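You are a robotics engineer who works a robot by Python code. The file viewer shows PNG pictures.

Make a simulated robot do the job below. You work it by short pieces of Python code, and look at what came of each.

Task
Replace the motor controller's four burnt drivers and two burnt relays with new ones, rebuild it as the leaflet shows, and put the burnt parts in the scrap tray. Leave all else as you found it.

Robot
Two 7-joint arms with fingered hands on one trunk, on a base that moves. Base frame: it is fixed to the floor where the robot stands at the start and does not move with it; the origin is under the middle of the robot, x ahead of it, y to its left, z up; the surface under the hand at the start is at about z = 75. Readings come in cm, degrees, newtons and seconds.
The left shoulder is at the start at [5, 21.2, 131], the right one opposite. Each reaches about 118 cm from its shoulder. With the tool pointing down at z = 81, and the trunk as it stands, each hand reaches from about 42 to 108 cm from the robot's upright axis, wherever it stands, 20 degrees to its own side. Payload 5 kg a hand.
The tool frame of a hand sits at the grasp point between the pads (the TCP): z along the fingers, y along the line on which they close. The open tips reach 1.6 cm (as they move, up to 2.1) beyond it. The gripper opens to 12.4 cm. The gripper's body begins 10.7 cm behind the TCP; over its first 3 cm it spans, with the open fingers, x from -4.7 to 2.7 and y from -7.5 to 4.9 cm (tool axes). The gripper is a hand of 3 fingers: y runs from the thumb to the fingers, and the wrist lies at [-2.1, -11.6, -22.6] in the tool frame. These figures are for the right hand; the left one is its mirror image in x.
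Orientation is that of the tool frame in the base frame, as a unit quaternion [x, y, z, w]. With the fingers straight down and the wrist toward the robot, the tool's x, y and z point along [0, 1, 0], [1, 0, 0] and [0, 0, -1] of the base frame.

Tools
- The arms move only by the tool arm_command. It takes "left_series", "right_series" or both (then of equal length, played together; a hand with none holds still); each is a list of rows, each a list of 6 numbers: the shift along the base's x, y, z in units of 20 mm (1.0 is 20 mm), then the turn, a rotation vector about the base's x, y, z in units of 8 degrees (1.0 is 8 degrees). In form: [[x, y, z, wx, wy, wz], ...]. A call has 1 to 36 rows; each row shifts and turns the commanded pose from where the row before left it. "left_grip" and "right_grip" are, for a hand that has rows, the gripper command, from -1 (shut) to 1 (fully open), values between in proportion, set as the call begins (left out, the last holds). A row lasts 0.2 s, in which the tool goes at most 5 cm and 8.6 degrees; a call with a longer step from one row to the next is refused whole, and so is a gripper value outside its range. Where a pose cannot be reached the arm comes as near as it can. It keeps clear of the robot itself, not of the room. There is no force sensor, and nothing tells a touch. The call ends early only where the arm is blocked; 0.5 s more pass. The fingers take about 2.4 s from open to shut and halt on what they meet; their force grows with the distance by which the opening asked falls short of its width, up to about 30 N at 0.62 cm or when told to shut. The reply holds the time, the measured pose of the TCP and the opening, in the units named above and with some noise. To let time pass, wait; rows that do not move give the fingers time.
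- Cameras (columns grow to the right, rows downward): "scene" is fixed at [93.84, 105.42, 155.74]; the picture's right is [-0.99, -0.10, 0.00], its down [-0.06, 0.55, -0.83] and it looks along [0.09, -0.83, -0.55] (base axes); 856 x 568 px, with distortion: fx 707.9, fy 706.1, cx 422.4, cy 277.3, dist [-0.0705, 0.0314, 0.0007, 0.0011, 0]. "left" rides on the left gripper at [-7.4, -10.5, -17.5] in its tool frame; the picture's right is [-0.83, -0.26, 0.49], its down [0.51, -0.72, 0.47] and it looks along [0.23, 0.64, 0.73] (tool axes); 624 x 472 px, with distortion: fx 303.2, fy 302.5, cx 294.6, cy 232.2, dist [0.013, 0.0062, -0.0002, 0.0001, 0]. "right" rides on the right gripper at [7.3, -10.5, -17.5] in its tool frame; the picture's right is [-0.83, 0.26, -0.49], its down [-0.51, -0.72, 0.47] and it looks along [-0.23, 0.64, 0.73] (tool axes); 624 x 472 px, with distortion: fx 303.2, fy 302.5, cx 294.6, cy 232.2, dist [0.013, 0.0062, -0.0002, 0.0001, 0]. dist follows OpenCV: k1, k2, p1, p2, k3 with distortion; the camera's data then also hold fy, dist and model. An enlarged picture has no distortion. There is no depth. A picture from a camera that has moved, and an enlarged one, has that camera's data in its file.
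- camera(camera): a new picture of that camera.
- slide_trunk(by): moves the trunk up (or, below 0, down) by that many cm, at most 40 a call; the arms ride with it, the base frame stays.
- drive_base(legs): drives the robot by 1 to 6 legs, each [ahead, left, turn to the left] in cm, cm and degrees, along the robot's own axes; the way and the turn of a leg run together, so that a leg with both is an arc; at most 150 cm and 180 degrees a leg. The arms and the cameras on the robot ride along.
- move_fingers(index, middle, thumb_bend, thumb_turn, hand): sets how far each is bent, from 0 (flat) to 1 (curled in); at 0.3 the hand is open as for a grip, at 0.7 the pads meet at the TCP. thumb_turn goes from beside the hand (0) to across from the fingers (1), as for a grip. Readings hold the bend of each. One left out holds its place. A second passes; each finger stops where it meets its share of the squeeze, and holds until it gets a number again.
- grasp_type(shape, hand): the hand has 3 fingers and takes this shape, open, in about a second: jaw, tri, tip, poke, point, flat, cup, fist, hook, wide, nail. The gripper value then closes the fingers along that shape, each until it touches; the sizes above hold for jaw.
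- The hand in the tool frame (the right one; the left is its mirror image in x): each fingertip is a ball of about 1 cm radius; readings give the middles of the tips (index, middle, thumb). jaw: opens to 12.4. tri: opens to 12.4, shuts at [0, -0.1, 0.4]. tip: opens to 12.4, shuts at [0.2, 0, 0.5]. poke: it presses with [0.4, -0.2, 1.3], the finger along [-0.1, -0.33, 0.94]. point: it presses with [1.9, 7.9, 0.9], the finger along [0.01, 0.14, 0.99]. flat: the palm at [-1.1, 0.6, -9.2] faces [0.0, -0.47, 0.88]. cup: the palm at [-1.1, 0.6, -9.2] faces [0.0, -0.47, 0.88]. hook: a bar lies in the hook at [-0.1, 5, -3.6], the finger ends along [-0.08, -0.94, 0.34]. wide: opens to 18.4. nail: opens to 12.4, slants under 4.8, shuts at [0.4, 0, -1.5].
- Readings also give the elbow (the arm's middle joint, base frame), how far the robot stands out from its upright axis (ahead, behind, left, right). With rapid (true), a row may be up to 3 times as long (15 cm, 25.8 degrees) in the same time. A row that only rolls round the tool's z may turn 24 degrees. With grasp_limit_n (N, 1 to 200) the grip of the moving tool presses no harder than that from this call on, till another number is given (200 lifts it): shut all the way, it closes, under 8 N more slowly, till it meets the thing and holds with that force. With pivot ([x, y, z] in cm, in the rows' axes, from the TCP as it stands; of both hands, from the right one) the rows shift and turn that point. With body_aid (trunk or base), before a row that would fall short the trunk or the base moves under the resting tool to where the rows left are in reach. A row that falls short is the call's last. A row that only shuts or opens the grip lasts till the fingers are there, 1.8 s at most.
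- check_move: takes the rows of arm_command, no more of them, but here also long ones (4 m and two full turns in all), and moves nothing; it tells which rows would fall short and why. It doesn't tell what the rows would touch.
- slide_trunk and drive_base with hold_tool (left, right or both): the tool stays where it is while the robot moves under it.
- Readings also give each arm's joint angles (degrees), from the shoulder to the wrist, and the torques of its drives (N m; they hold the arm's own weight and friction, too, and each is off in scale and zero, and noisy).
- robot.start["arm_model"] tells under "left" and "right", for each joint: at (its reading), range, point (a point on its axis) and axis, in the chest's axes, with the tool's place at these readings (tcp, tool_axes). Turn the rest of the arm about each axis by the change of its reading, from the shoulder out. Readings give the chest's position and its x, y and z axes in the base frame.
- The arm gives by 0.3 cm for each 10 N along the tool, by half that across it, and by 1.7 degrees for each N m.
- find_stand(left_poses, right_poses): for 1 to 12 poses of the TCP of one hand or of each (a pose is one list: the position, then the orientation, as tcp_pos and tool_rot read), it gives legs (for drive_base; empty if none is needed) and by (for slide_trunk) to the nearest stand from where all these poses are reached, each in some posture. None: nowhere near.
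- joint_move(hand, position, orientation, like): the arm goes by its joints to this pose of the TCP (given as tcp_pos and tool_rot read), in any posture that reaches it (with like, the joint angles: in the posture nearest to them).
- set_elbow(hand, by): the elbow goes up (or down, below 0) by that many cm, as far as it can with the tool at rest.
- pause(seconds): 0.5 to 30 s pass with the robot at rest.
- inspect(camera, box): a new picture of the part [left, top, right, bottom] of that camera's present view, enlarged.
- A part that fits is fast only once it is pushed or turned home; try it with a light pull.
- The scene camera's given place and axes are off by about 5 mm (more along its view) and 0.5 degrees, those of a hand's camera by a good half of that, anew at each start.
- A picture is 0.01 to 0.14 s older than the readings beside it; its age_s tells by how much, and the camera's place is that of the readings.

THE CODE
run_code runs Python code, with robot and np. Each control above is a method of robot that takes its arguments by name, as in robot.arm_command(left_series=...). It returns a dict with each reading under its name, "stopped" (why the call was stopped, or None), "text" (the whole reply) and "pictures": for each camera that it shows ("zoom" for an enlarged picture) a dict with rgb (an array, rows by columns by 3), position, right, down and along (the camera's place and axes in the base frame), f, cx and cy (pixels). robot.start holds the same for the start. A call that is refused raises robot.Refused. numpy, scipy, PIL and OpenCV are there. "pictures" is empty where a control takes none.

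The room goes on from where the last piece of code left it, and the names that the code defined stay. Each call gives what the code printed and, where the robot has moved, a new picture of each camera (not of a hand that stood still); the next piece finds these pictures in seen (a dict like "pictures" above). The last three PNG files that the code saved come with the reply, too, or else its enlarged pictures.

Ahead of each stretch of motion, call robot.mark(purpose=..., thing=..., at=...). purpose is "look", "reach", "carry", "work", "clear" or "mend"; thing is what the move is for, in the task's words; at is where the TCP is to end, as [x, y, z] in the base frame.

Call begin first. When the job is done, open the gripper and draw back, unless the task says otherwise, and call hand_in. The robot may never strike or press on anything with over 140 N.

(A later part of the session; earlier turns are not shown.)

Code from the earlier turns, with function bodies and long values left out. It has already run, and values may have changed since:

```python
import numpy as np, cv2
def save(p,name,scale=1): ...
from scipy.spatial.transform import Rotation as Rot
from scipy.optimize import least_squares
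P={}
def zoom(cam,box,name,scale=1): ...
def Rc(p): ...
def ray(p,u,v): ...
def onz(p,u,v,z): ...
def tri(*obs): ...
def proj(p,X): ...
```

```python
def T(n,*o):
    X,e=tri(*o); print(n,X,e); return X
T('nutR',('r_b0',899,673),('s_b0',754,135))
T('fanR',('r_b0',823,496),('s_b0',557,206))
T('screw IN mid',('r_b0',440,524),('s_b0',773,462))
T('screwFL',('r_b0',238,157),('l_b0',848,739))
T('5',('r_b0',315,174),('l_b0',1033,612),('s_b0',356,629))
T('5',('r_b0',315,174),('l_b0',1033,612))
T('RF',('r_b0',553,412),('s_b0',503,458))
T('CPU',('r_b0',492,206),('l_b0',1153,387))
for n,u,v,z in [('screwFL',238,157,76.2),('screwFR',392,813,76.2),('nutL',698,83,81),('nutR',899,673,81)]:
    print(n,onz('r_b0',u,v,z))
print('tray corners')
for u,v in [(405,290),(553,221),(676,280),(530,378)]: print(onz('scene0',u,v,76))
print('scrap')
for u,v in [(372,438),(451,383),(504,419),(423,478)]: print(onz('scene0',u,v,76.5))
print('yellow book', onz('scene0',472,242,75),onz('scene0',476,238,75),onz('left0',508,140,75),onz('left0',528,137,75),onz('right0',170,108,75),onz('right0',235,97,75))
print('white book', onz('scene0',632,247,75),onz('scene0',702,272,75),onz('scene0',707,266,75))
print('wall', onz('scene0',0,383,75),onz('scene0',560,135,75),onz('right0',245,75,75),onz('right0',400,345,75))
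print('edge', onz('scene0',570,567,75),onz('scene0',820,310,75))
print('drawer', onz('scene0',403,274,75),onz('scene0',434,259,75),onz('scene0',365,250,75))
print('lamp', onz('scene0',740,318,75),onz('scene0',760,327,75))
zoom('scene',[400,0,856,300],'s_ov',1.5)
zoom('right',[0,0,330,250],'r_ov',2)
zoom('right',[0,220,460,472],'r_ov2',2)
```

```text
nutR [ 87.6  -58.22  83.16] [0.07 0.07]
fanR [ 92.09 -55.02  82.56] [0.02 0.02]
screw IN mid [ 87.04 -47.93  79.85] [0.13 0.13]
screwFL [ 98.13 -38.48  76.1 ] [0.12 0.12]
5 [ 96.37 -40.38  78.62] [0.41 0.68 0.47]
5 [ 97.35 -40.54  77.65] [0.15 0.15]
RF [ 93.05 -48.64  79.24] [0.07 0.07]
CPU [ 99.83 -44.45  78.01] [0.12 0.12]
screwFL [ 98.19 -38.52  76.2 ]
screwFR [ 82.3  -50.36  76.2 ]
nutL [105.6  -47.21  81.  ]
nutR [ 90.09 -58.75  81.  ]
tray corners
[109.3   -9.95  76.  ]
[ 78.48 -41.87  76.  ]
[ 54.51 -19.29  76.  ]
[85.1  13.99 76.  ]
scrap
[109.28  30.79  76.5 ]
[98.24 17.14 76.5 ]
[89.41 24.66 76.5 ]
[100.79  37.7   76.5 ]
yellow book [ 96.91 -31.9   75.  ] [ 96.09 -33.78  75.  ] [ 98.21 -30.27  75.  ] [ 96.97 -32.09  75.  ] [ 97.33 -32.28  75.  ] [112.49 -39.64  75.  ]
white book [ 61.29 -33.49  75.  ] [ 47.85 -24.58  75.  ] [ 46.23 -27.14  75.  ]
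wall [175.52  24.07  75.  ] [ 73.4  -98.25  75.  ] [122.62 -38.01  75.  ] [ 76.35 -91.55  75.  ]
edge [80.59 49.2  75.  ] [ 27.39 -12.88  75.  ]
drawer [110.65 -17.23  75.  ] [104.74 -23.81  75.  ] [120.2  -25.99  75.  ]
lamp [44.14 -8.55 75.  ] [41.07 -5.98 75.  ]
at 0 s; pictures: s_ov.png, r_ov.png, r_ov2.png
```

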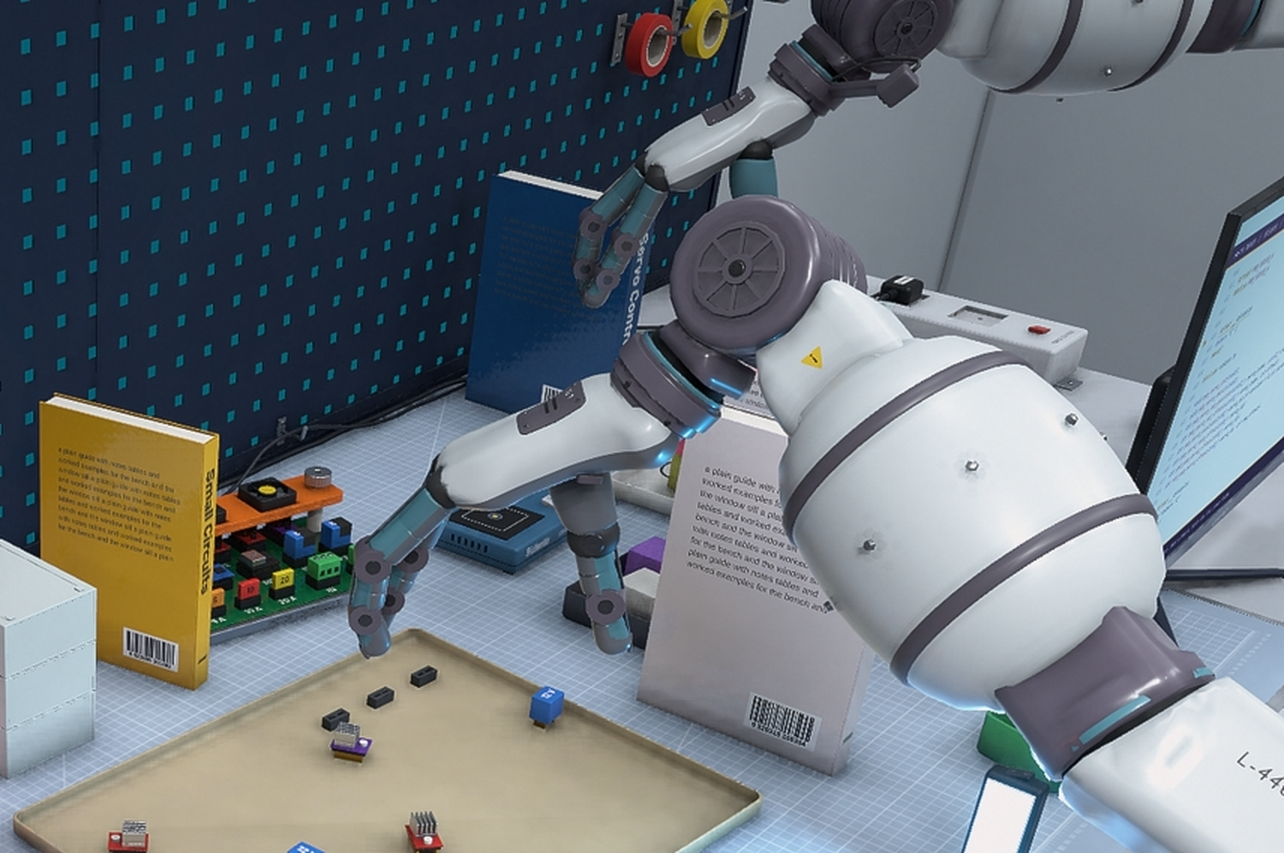

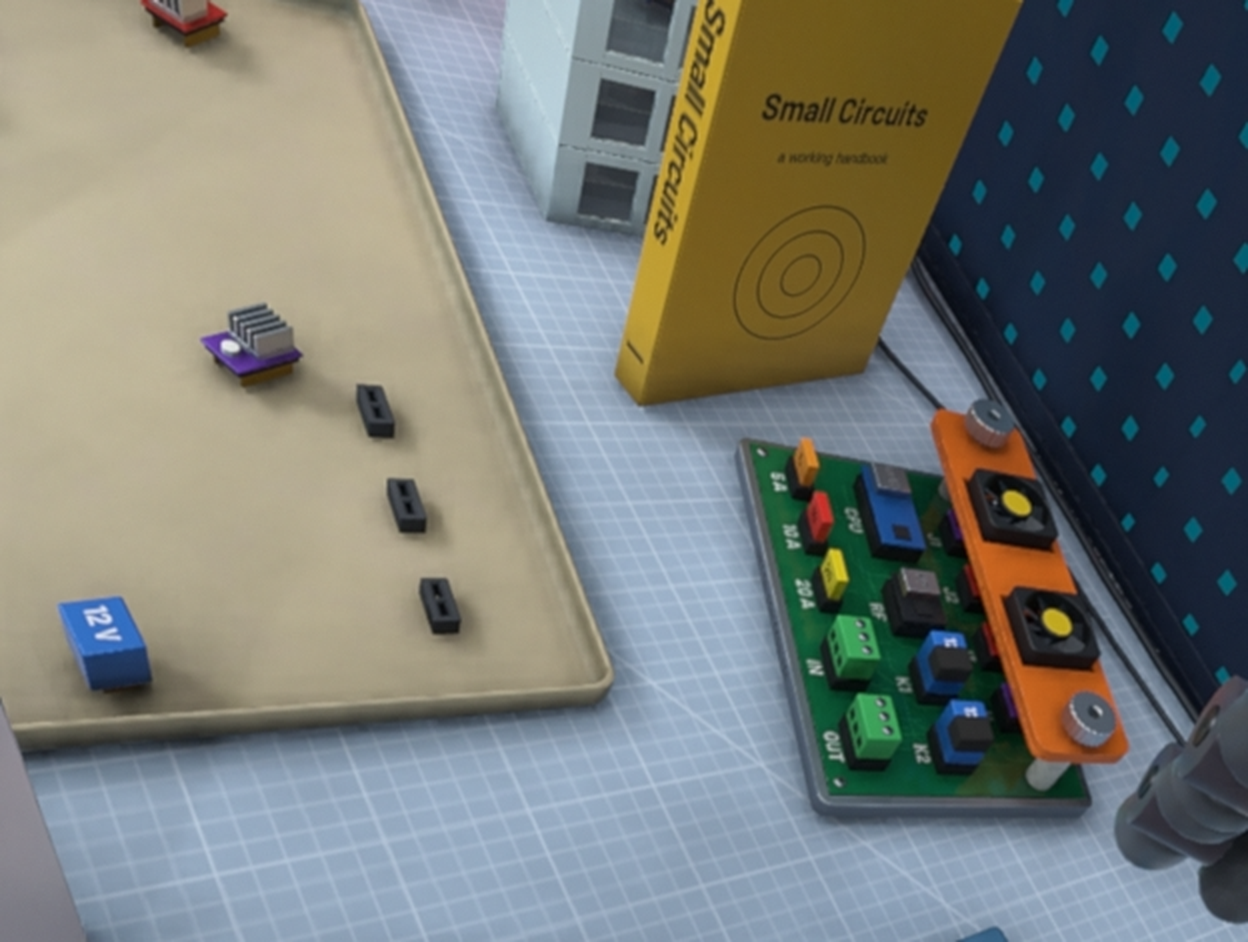

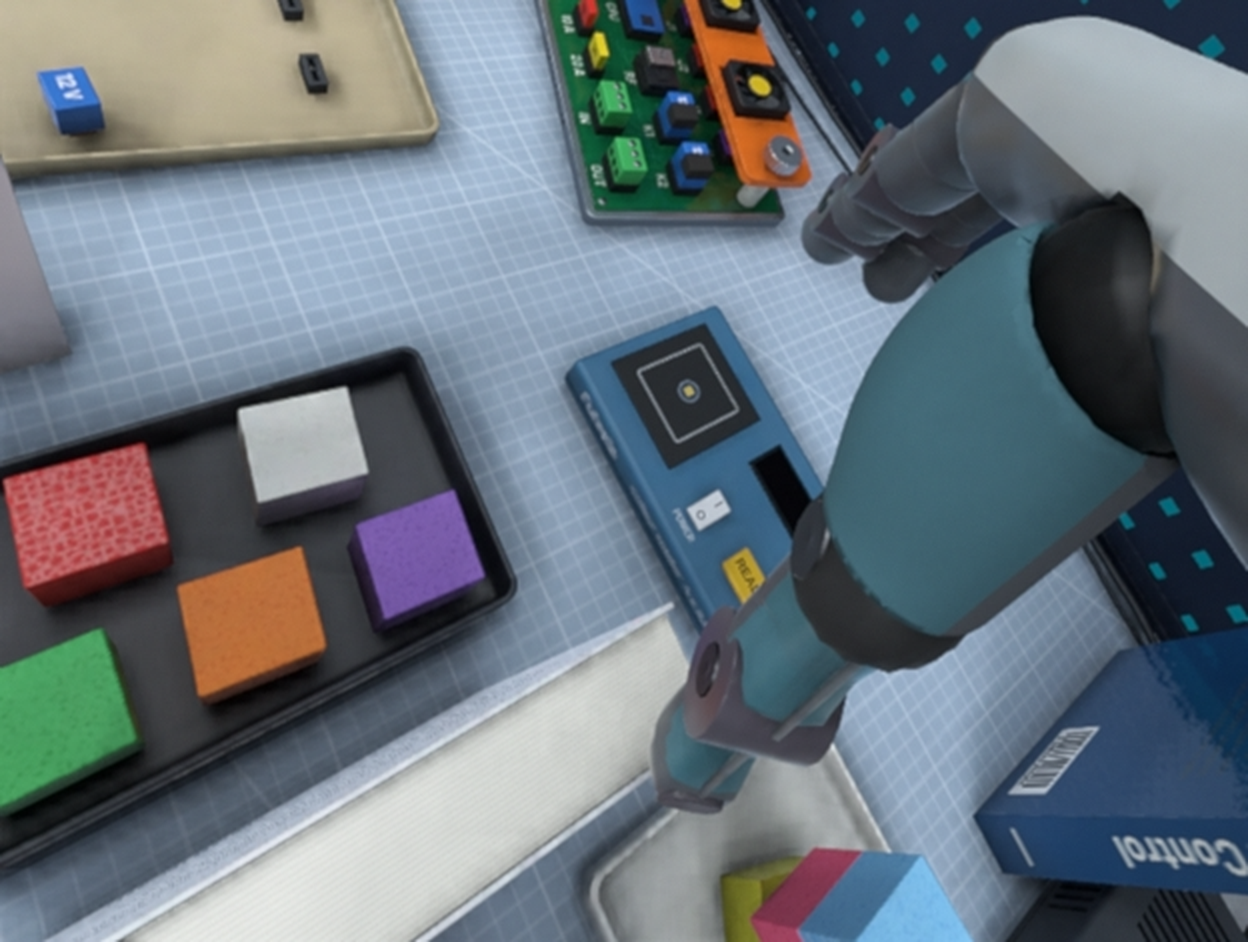

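```python
import time
np.set_printoptions(precision=3,suppress=True,linewidth=160)
for i in range(3):
    r=robot.camera(camera='right'); p=r['pictures']['right']; print(r.keys(), p['position'],p['right'],p['down'],p['along'])
print(r['text'])
print([a for a in dir(robot) if not a.startswith('_')])
zoom('scene',[505,160,645,240],'s_f',1.5)
zoom('right',[225,340,329,440],'r_th',1.5)
zoom('right',[280,160,384,260],'r_fi',1.5)
```

```text
dict_keys(['stopped', 'text', 'taken', 'pictures']) [ 49.45 -50.37 117.75] [ 0.261 -0.83   0.493] [-0.722 -0.507 -0.471] [ 0.641 -0.233 -0.731]
dict_keys(['stopped', 'text', 'taken', 'pictures']) [ 49.45 -50.37 117.75] [ 0.261 -0.83   0.493] [-0.722 -0.507 -0.471] [ 0.641 -0.233 -0.731]
dict_keys(['stopped', 'text', 'taken', 'pictures']) [ 49.45 -50.37 117.75] [ 0.261 -0.83   0.493] [-0.722 -0.507 -0.471] [ 0.641 -0.233 -0.731]
taken
['Refused', 'start']
at 0 s; pictures: s_f.png, r_th.png, r_fi.png
```

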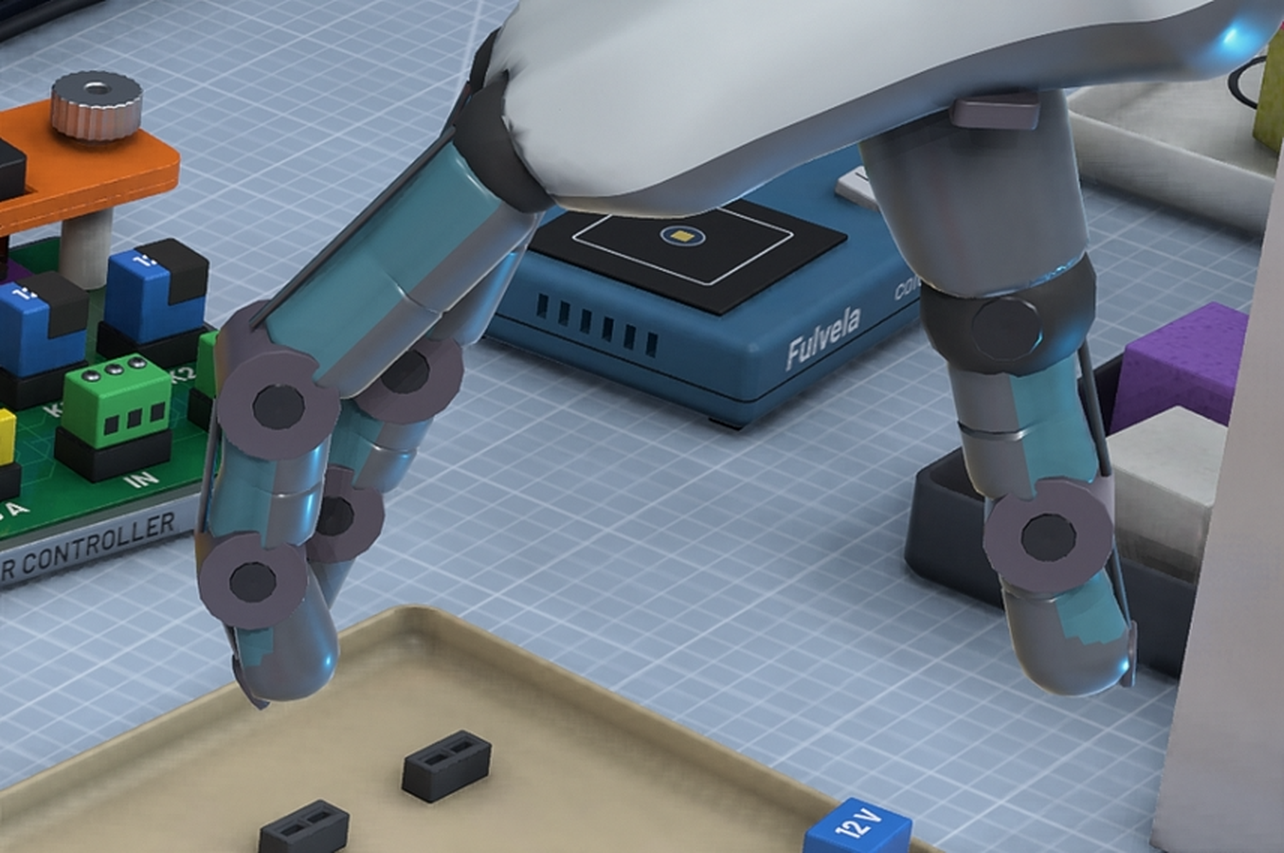

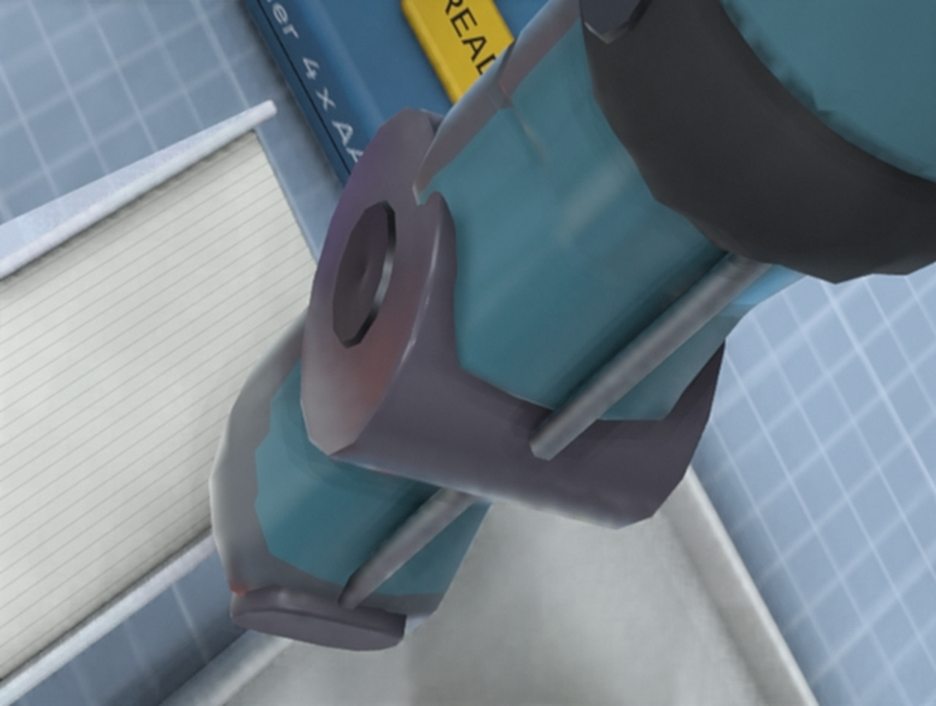

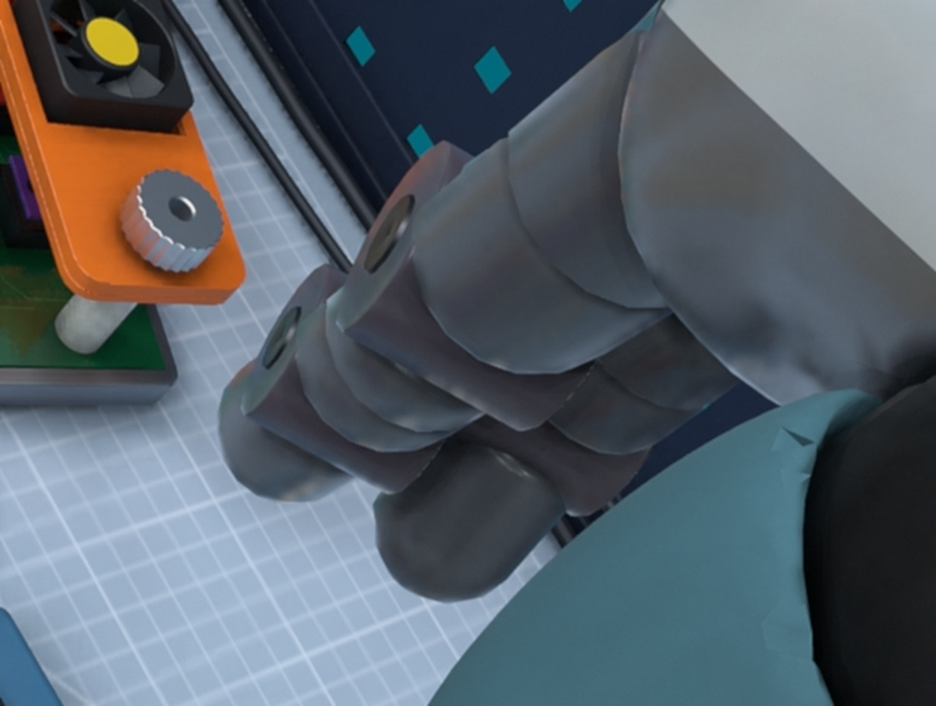

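```python
zoom('left',[355,250,459,328],'l_p1',2)
zoom('scene',[480,245,622,339],'s_p1',1.8)
zoom('left',[485,185,624,263],'l_p2',2)
```

```text
at 0 s; pictures: l_p1.png, s_p1.png, l_p2.png
```

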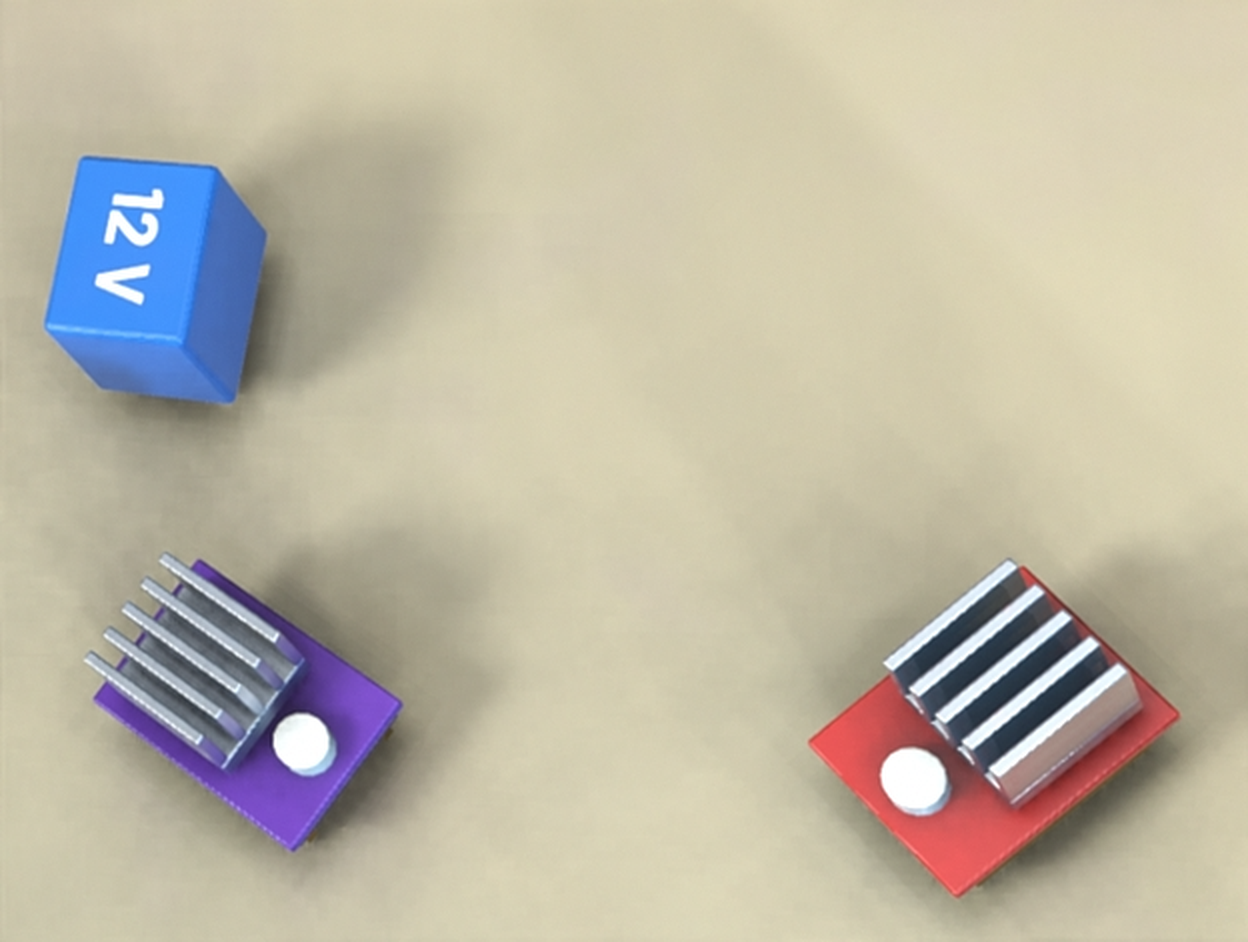

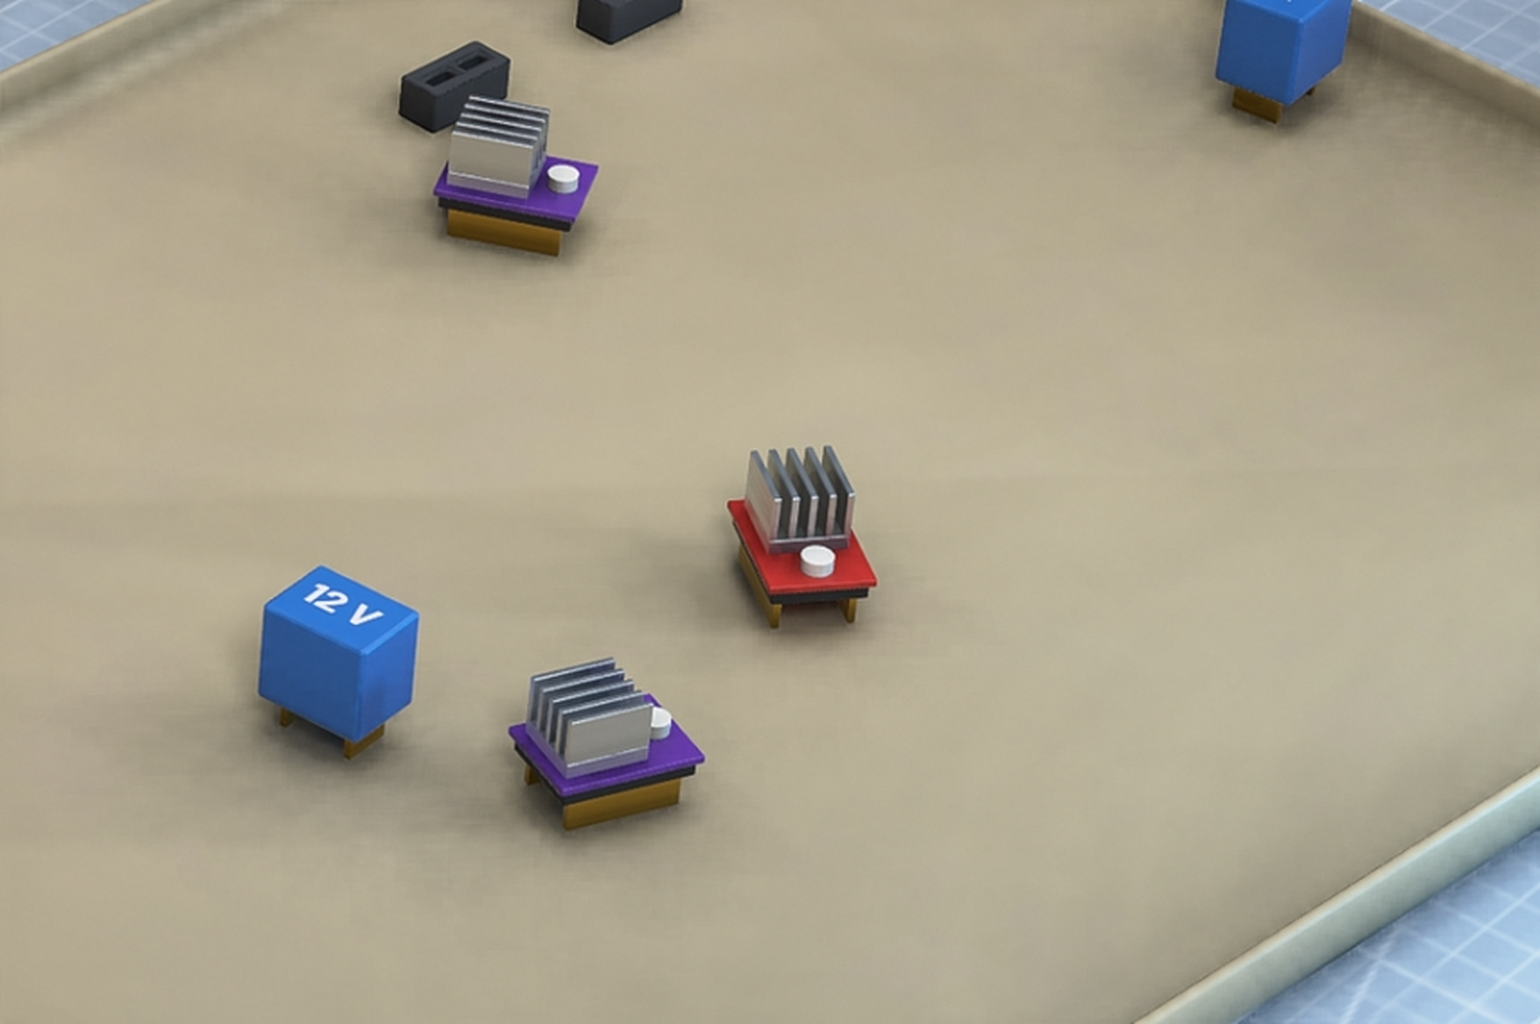

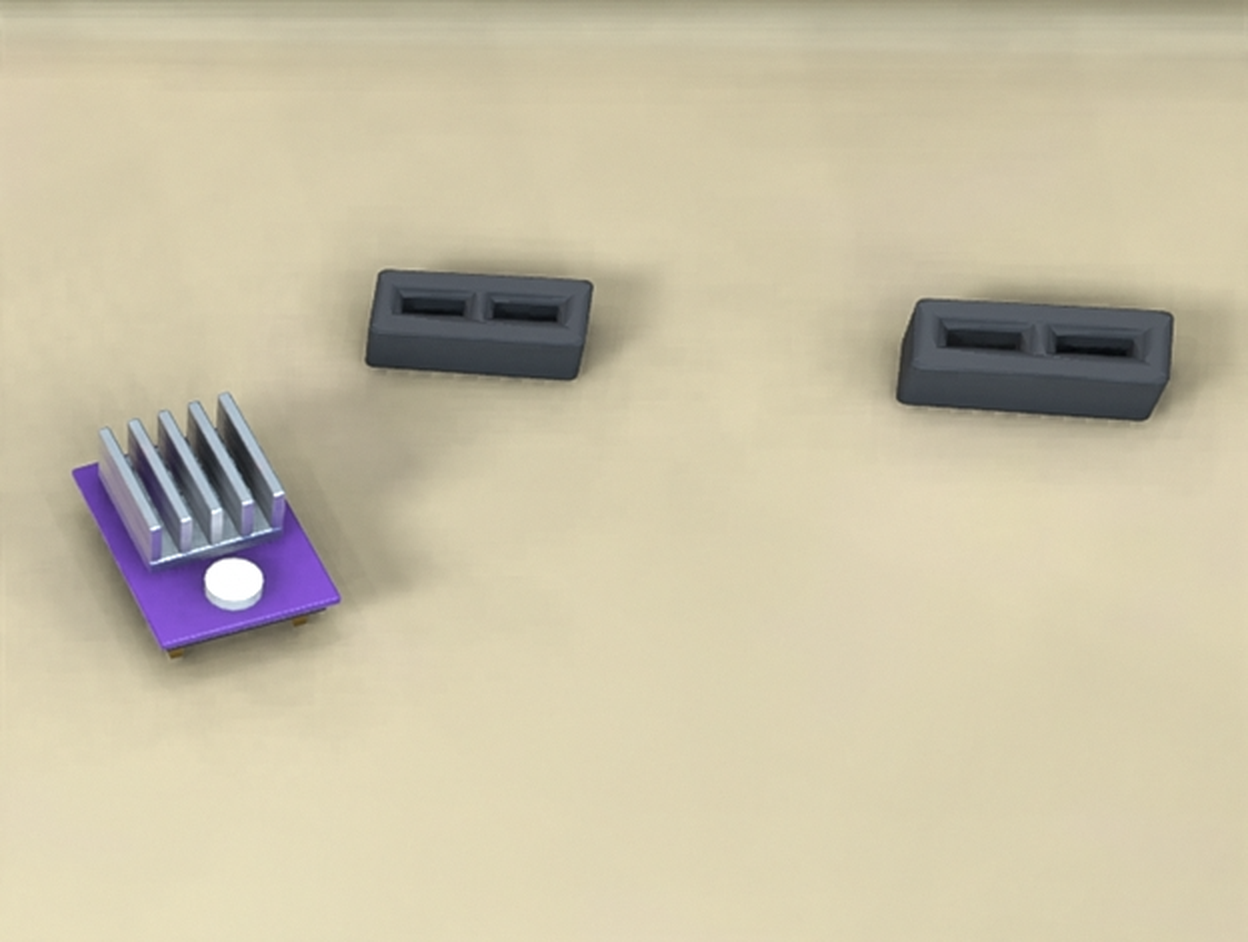

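```python
for k in ['right','left','scene']: P[k+'0']['cam']=k
CAL={'right':np.zeros(6),'left':np.zeros(6),'scene':np.zeros(6)}
def campose(p,cal=None):
    c=(cal or CAL)[p['cam']]; R=Rc(p)
    return np.array(p['position'],float)+R.T@c[:3], Rot.from_rotvec(np.radians(c[3:])).as_matrix()@R
def ray(p,u,v):
    if isinstance(p,str): p=P[p]
    s=p.get('scale',1); u=(u+.5)/s-.5; v=(v+.5)/s-.5
    if 'dist' in p:
        K=np.array([[p['f'],0,p['cx']],[0,p.get('fy',p['f']),p['cy']],[0,0,1.]])
        x,y=cv2.undistortPoints(np.array([[[u,v]]],float),K,np.array(p['dist'],float))[0,0]
    else: x=(u-p['cx'])/p['f']; y=(v-p['cy'])/p['f']
    o,R=campose(p); d=R.T@np.array([x,y,1]); return o,d/np.linalg.norm(d)
def proj(p,X,cal=None):
    if isinstance(p,str): p=P[p]
    o,R=campose(p,cal); X=np.atleast_2d(X);c=(X-o)@R.T
    if 'dist' in p:
        K=np.array([[p['f'],0,p['cx']],[0,p.get('fy',p['f']),p['cy']],[0,0,1.]])
        uv=cv2.projectPoints(c,np.zeros(3),np.zeros(3),K,np.array(p['dist'],float))[0][:,0]
    else: uv=c[:,:2]/c[:,2:]*p['f']+[p['cx'],p['cy']]
    s=p.get('scale',1); return (uv+.5)*s-.5
def Rz(a): return Rot.from_euler('z',a,degrees=True).as_matrix()
class Fit:
    def __init__(s): s.par={}; s.pri={}; s.obs=[]
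    def add(s,n,v,sig=None,mean=None):
        s.par[n]=np.atleast_1d(np.array(v,float))
        if sig is not None: s.pri[n]=(np.atleast_1d(np.array(v if mean is None else mean,float)),np.array(sig,float))
    def ob(s,pic,f,uv,sig=2.): s.obs.append((pic,f,np.array(uv,float),sig))
    def solve(s,show=True,thr=3):
        names=list(s.par); idx=np.cumsum([0]+[len(s.par[n]) for n in names])
        def unp(x): return {n:(x[idx[i]:idx[i+1]] if idx[i+1]-idx[i]>1 else x[idx[i]]) for i,n in enumerate(names)}
        groups={}
        for i,o in enumerate(s.obs): groups.setdefault(o[0],[]).append(i)
        def res(x):
            q=unp(x); cal={k:q.get('cal_'+k,CAL[k]) for k in CAL}; out=np.zeros((len(s.obs),2))
            for pic,ii in groups.items():
                X=np.array([s.obs[i][1](q) for i in ii])
                if 'dp_'+pic in q: X=X-q['dp_'+pic]
                out[ii]=(proj(pic,X,cal)-np.array([s.obs[i][2] for i in ii]))/np.array([s.obs[i][3] for i in ii])[:,None]
            return np.concatenate([out.ravel()]+[np.atleast_1d((q[n]-m)/sg) for n,(m,sg) in s.pri.items()])
        r=least_squares(res,np.concatenate([s.par[n] for n in names]),loss='soft_l1',f_scale=2)
        s.q=unp(r.x); sd=unp(np.sqrt(np.diag(np.linalg.pinv(r.jac.T@r.jac)))); s.sd=sd
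        for n in names: s.par[n]=np.atleast_1d(s.q[n]).copy()
        e=r.fun[:2*len(s.obs)].reshape(-1,2)
        if show:
            for n in names: print(n,np.round(s.q[n],3),'+-',np.round(sd[n],3))
            print('rms',np.sqrt((e**2).mean()))
            for o,ee in zip(s.obs,e):
                if np.abs(ee).max()>thr: print('  out',o[0],o[2],ee*o[3])
        return s.q
F=Fit()
F.add('cal_right',np.zeros(6),[.2]*3+[.2]*3);F.add('cal_left',np.zeros(6),[.2]*3+[.2]*3);F.add('cal_scene',np.zeros(6),[.5,.5,1.]+[.4]*3)
F.add('zt',75.3,.4)
for n,v in dict(pw=2,pl=2.7,ph=1,sw=1.5,sl=1.5,sy=.4,sh=2.3,ty=-.85,th=1.4,px=.75,pinl=2,rw=2.3,rd=1.8,rh=2.7,rb=.7,rpx=.8,rpl=1.).items(): F.add(n,v,1)
SG={'FL':(-1,-1),'FR':(1,-1),'BL':(-1,1),'BR':(1,1)}
def dloc(q,kind,c):
    a,b=SG.get(c,(0,0))
    return np.array({'pcb':lambda:[a*q['pw']/2,b*q['pl']/2,q['ph']],'hs':lambda:[a*q['sw']/2,q['sy']+b*q['sl']/2,q['sh']],'hsb':lambda:[a*q['sw']/2,q['sy']+b*q['sl']/2,q['ph']],'tr':lambda:[0,q['ty'],q['th']],'pin':lambda:[a*q['px'],b*q['pinl']/2,0],
      'rt':lambda:[a*q['rw']/2,b*q['rd']/2,q['rh']],'rb':lambda:[a*q['rw']/2,b*q['rd']/2,q['rb']],'rp':lambda:[a*q['rpx'],b*q['rpl']/2,0]}[kind]())
def partobs(F,name,pic,d,sig=2):
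    for key,uv in d.items():
        kind,_,c=key.partition('_')
        F.ob(pic,(lambda q,kind=kind,c=c:Rz(q[name][2])@dloc(q,kind,c)+[q[name][0],q[name][1],q['zt']]),uv,sig)
def init(pic,f,b,z=76.3):
    a=onz(pic,*f,z);c=onz(pic,*b,z);d=c-a;return [(a[0]+c[0])/2,(a[1]+c[1])/2,np.degrees(np.arctan2(d[1],d[0]))-90]
F.add('R2',init('l_p1',(883,818),(1100,640)));F.add('P1',init('l_p1',(347,776),(146,630)));F.add('P2',init('l_p2',(250,623),(160,450)));F.add('Ka',init('l_p1',(63,240),(200,253),78))
partobs(F,'R2','l_p1',dict(pcb_FL=(809,741),pcb_FR=(957,895),pcb_BR=(1179,715),pcb_BL=(1024,567),tr=(914,779),hs_FL=(885,664),hs_BL=(1010,559),hs_BR=(1126,669),hs_FR=(996,779)))
partobs(F,'R2','s_p1',dict(pcb_FL=(769,590),pcb_FR=(876,583),pcb_BL=(727,502),hs_FL=(774,499),hs_FR=(855,492),hs_BL=(750,452),hs_BR=(830,446),tr=(817,555),pin_FL=(772,627),pin_FR=(854,622)))
partobs(F,'P1','l_p1',dict(pcb_FL=(293,850),pcb_FR=(402,703),pcb_BR=(199,559),pcb_BL=(94,702),hs_BL=(84,658),hs_BR=(165,553),hs_FR=(281,633),hs_FL=(197,743),tr=(302,741)))
partobs(F,'P1','s_p1',dict(pcb_BL=(560,792),pcb_FL=(704,757),pcb_BR=(509,731),pcb_FR=(651,695),hs_BL=(563,716),hs_FL=(652,696),hs_BR=(531,677),hs_FR=(613,658),pin_BL=(566,830),pin_FL=(680,802)))
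partobs(F,'P2','l_p2',dict(pcb_FL=(163,646),pcb_FR=(340,600),pcb_BL=(72,470),hs_BL=(99,430),hs_BR=(229,392),hs_FR=(284,492),hs_FL=(150,529),tr=(233,579)))
partobs(F,'P2','s_p1',dict(pcb_BL=(434,191),pcb_FL=(575,219),pcb_FR=(598,165),hs_BL=(452,133),hs_FL=(534,148),hs_FR=(550,109),hs_BR=(471,96),tr=(563,173),pin_BL=(447,234),pin_FL=(558,255)))
partobs(F,'P2','r_ov',dict(pcb_FR=(240,374),pcb_BR=(301,354),pcb_FL=(201,338),tr=(230,346),hs_BR=(293,328),hs_FL=(229,313),hs_BL=(265,305)))
partobs(F,'Ka','l_p1',dict(rt_BL=(218,166),rt_BR=(182,340),rt_FR=(45,327),rt_FL=(81,156),rb_BL=(266,234),rb_BR=(235,403),rb_FR=(102,388)),3)
partobs(F,'Ka','s_p1',dict(rt_BL=(321,565),rt_BR=(419,613),rt_FR=(363,653),rt_FL=(263,604),rb_FL=(258,692),rb_FR=(358,742),rb_BR=(412,701),rp_FR=(349,758),rp_BR=(383,736)),3)
def pt(F,n,*o,sig=2):
    if n not in F.par: F.add(n,tri(*o)[0])
    for p,u,v in o: F.ob(p,lambda q,n=n:q[n],(u,v),sig)
pt(F,'nutR',('r_b0',899,673),('s_b0',754,135))
pt(F,'fanR',('r_b0',823,496),('s_b0',557,206))
pt(F,'scIN',('r_b0',440,524),('s_b0',773,462))
pt(F,'scFL',('r_b0',238,157),('l_b0',848,739))
pt(F,'five',('r_b0',315,174),('l_b0',1033,612),('s_b0',356,629))
pt(F,'RF',('r_b0',553,412),('s_b0',503,458))
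pt(F,'CPU',('r_b0',492,206),('l_b0',1153,387))
q=F.solve()
```

```text
cal_right [-0.033  0.067  0.018 -0.036 -0.045  0.052] +- [0.178 0.176 0.161 0.16  0.167 0.13 ]
cal_left [-0.091 -0.106 -0.058 -0.185 -0.065 -0.035] +- [0.176 0.164 0.162 0.158 0.156 0.125]
cal_scene [0.096 0.284 0.642 0.177 0.464 0.125] +- [0.383 0.314 0.685 0.101 0.149 0.165]
zt 75.205 +- 0.225
pw 1.961 +- 0.015
pl 2.766 +- 0.018
ph 1.048 +- 0.024
sw 1.449 +- 0.013
sl 1.576 +- 0.014
sy 0.394 +- 0.01
sh 2.295 +- 0.026
ty -0.901 +- 0.016
th 1.381 +- 0.034
px 0.767 +- 0.022
pinl 2.213 +- 0.039
rw 2.122 +- 0.026
rd 1.618 +- 0.026
rh 2.613 +- 0.039
rb 0.681 +- 0.041
rpx 0.752 +- 0.048
rpl 0.959 +- 0.103
R2 [  81.052   -9.723 -166.671] +- [0.195 0.182 0.29 ]
P1 [ 84.686  -3.212 -62.904] +- [0.202 0.196 0.317]
P2 [  86.003  -21.487 -104.38 ] +- [0.213 0.18  0.364]
Ka [  89.351   -4.544 -216.17 ] +- [0.213 0.196 0.551]
nutR [ 88.988 -58.542  81.922] +- [0.264 0.245 0.219]
fanR [ 93.471 -55.195  81.405] +- [0.274 0.236 0.218]
scIN [ 88.299 -47.927  78.718] +- [0.247 0.209 0.222]
scFL [ 98.112 -38.566  76.234] +- [0.279 0.204 0.241]
five [ 97.307 -40.608  77.81 ] +- [0.268 0.206 0.226]
RF [ 94.353 -48.643  78.137] +- [0.268 0.219 0.227]
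CPU [ 99.782 -44.515  78.18 ] +- [0.294 0.216 0.238]
rms 0.631722043180645
  out s_p1 [563. 716.] [8.028 6.272]
  out s_p1 [652. 696.] [0.502 6.873]
at 0 s; pictures: none, as the robot has not moved
```

```python
for k in CAL: CAL[k]=q['cal_'+k].copy()
F0=F
a=onz('r_b0',238,157,76.23);b=onz('r_b0',392,813,76.23)
ex=(b-a)/np.linalg.norm(b-a); print(a,b,np.linalg.norm(b-a),np.degrees(np.arctan2(ex[1],ex[0])))
ey=np.array([-ex[1],ex[0],0]); O=(a+b)/2; O[2]=0
def B(X): d=X-O; return np.array([d@ex,d@ey,d[2]])
def S(n,u,v,z,p='r_b0'): X=onz(p,u,v,z); print(n,X,B(X))
S('nutL',698,83,81.92);S('nutR',899,673,81.92);S('fanL',744,260,81.4);S('fanR',823,496,81.4)
S('pcb FL',213,139,76.15);S('pcb FR',371,838,76.15);S('pcb BR',879,846,76.15)
def T(n,*o):
    X,e=tri(*o); print(n,X,B(X),e); return X
T('K1 top FL',('r_b0',573,514),('s_b0',654,390))
T('K1 top BL',('r_b0',637,518),('s_b0',624,372))
T('K2 top FL',('r_b0',612,651),('s_b0',800,351))
T('K2 top BL',('r_b0',678,654),('s_b0',766,333))
T('J4 pcb FR',('r_b0',733,686),('s_b0',677,352))
T('J3 pcb FL',('r_b0',677,497),('s_b0',476,413))
T('J4 pcb FL',('r_b0',713,617),('s_b0',607,378))
T('fan top FR',('r_b0',773,552),('s_b0',670,211))
T('fan top FL',('r_b0',739,424),('s_b0',535,240))
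T('fan top BR',('r_b0',910,556),('s_b0',582,157))
T('fan top BL',('r_b0',867,441),('s_b0',444,187))
print('J1,J2');S('J1 FL',606,274,77.4);S('J2 FL',640,382,77.4);S('J3 FL',677,497,77.4);S('J4 FL',713,617,77.4)
S('plate top FR',785,757,80.5);S('plate top BR',968,757,80.5);S('plate top FL',580,72,80.5)
print('book')
T('ybook bottom right',('r_ov',643,404),('l_b0',526,940))
for n,u,v in [('front R',643,404),('back R',866,371),('front L',616,376)]: S(n,u,v,75,'r_ov')
def height(p,base,u,v):
    o,d=ray(p,u,v); t=((np.array(base[:2])-o[:2])@d[:2])/(d[:2]@d[:2]); return o+t*d
X=onz('s_ov',196,689,75); print('ybook',X,height('s_ov',X,212,440))
X=onz('s_ov',834,775,75); X2=onz('s_ov',637,698,75); print('wbook',X,X2,height('s_ov',X2,697,412))
X=onz('s_ov',465,399,75); print('bluebook',X,height('s_ov',X,494,177),onz('r_ov2',1004,873,75),onz('r_ov2',976,812,75))
print('wall',[onz('r_ov',u,v,75) for u,v in [(915,250),(1050,470),(1190,690)]])
print('tray');print([onz('scene0',u,v,76) for u,v in [(405,290),(553,221),(676,280),(530,378)]])
print('scrap');print([onz('scene0',u,v,76.5) for u,v in [(372,438),(451,383),(504,419),(423,478)]])
print('edge', onz('scene0',570,567,75),onz('scene0',820,310,75))
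X=onz('scene0',760,327,75);print('lamp',X,height('scene0',X,778,275))
print('R1',onz('left0',349,208,76.5),'Kb',onz('r_ov',98,620,77.8))
print('drawer', onz('scene0',403,274,75),height('scene0',onz('scene0',403,274,75),399,222))
print('leaflet', onz('scene0',392,313,75),onz('scene0',195,422,75))
print('2nd white book',onz('r_ov2',670,606,97),onz('r_ov2',100,910,97))
```

```text
[ 98.089 -38.563  76.23 ] [ 82.23  -50.392  76.23 ] 19.784686714674265 -143.2820746036308
nutL [104.134 -47.307  81.92 ] [-9.51  10.623 81.92 ]
nutR [ 89.026 -58.557  81.92 ] [ 9.326 10.608 81.92 ]
fanL [ 99.574 -50.684  81.4  ] [-3.836 10.603 81.4  ]
fanR [ 93.479 -55.196  81.4  ] [ 3.747 10.577 81.4  ]
pcb FL [ 98.232 -37.802  76.15 ] [-10.462  -0.525  76.15 ]
pcb FR [ 81.381 -50.287  76.15 ] [10.51  -0.592 76.15 ]
pcb BR [ 89.497 -61.164  76.15 ] [10.507 12.979 76.15 ]
K1 top FL [ 90.917 -50.414  79.009] [ 2.942  5.211 79.009] [0.173 0.173]
K1 top BL [ 91.746 -51.681  78.994] [ 3.035  6.722 78.994] [0.043 0.043]
K2 top FL [ 87.627 -52.775  79.053] [ 6.991  5.136 79.053] [0.135 0.135]
K2 top BL [ 88.516 -54.083  78.999] [ 7.06   6.716 78.999] [0.054 0.054]
J4 pcb FR [ 90.398 -55.866  77.423] [ 6.618  9.271 77.423] [0.095 0.095]
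J3 pcb FL [ 95.052 -52.36   77.403] [ 0.791  9.243 77.403] [0.001 0.001]
J4 pcb FL [ 92.061 -54.61   77.351] [ 4.534  9.259 77.351] [0.008 0.008]
fan top FR [ 90.801 -54.766  81.501] [ 5.637  8.631 81.501] [0.116 0.116]
fan top FL [ 93.867 -52.618  81.626] [ 1.895  8.741 81.626] [0.106 0.106]
fan top BR [ 93.006 -57.685  81.62 ] [ 5.615 12.289 81.62 ] [0.094 0.094]
fan top BL [ 96.088 -55.567  81.553] [ 1.878 12.433 81.553] [0.035 0.035]
J1,J2
J1 FL [101.057 -47.793  77.4  ] [-6.753  9.172 77.4  ]
J2 FL [ 98.072 -50.048  77.4  ] [-3.012  9.196 77.4  ]
J3 FL [ 95.054 -52.359  77.4  ] [ 0.789  9.244 77.4  ]
J4 FL [ 91.998 -54.602  77.4  ] [ 4.579  9.214 77.4  ]
plate top FR [ 86.107 -57.193  80.5  ] [10.851  7.769 80.5  ]
plate top BR [ 89.421 -61.268  80.5  ] [10.63  13.017 80.5  ]
plate top FL [103.552 -44.568  80.5  ] [-10.681   8.08   80.5  ]
book
ybook bottom right [ 97.623 -32.771  75.676] [-12.982  -4.922  75.676] [0.555 0.555]
front R [ 97.581 -32.498  75.   ] [-13.111  -5.165  75.   ]
back R [110.805 -39.324  75.   ] [-19.63    8.212  75.   ]
front L [ 98.235 -30.66   75.   ] [-14.735  -6.248  75.   ]
ybook [ 98.272 -30.447  75.   ] [ 97.845 -30.459  96.627]
wbook [ 49.806 -22.892  75.   ] [ 63.032 -32.811  75.   ] [ 62.607 -32.715  99.459]
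bluebook [ 72.968 -94.244  75.   ] [ 72.714 -94.217  98.583] [ 57.627 -86.754  75.   ] [ 59.804 -84.472  75.   ]
wall [array([125.241, -36.542,  75.   ]), array([113.335, -51.369,  75.   ]), array([102.923, -64.96 ,  75.   ])]
tray
[array([110.155,  -8.597,  76.   ]), array([ 79.977, -40.063,  76.   ]), array([ 56.155, -18.013,  76.   ]), array([86.043, 14.843, 76.   ])]
scrap
[array([109.832,  31.54 ,  76.5  ]), array([99.007, 18.026, 76.5  ]), array([90.216, 25.389, 76.5  ]), array([101.38 ,  38.319,  76.5  ])]
edge [81.293 49.534 75.   ] [ 29.373 -11.86   75.   ]
lamp [42.774 -5.025 75.   ] [42.632 -4.958 86.738]
R1 [101.567  -6.633  76.5  ] Kb [ 70.976 -27.555  77.8  ]
drawer [111.539 -15.765  75.   ] [112.104 -15.679  87.29 ]
leaflet [111.807  -2.102  75.   ] [138.531  30.029  75.   ]
2nd white book [ 55.831 -56.892  97.   ] [ 47.587 -49.435  97.   ]
at 0 s; pictures: none, as the robot has not moved
```

```python
zoom('scene',[560,270,856,568],'s_edge',1.5)
zoom('scene',[600,0,856,330],'s_rt',1.5)
def Rtool(head,roll=0,pitch=0):
    # head: heading of tool y (thumb->fingers); roll: lean about pinch axis (+ = wrist to the right); pitch: + = wrist raised/forward
    R0=np.array([[0,1,0],[1,0,0],[0,0,-1.]]).T
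    return Rz(head)@Rot.from_euler('x',roll,degrees=True).as_matrix()@Rot.from_euler('y',pitch,degrees=True).as_matrix()@R0
def pose(p,R): return [float(x) for x in p]+[float(x) for x in Rot.from_matrix(R).as_quat()]
def W(X,Y,z): return O+X*ex+Y*ey+[0,0,z]
HB=np.degrees(np.arctan2(ey[1],ey[0])); print(HB)
ps=[pose(W(-9.4,10.6,82),Rtool(HB)),pose(W(9.4,10.6,82),Rtool(HB)),pose(W(-5.6,11,79),Rtool(HB)),pose(W(5.6,11,79),Rtool(HB))]
print(robot.find_stand(right_poses=ps)['text'])
print(robot.find_stand(right_poses=ps+[pose([100,28,78],Rtool(0))])['text'])
print(robot.find_stand(left_poses=ps)['text'])
print(robot.find_stand(left_poses=ps+[pose([100,28,78],Rtool(0))])['text'])
print(onz('scene0',800,545,20),onz('scene0',800,560,10))
```

```text
-53.28207460363081
legs: [[15.0, 0.0, 0.0]]
by: -20.0
legs: [[15.0, 7.5, 0.0]]
by: -30.0
legs: [[22.5, -15.0, 0.0], [0.0, 0.0, -15.0]]
by: -20.0
legs: [[22.5, -15.0, 0.0], [0.0, 0.0, -15.0]]
by: -20.0
[21.205  1.04  20.   ] [17.159 -2.409 10.   ]
at 0 s; pictures: scene, s_edge.png, s_rt.png
```

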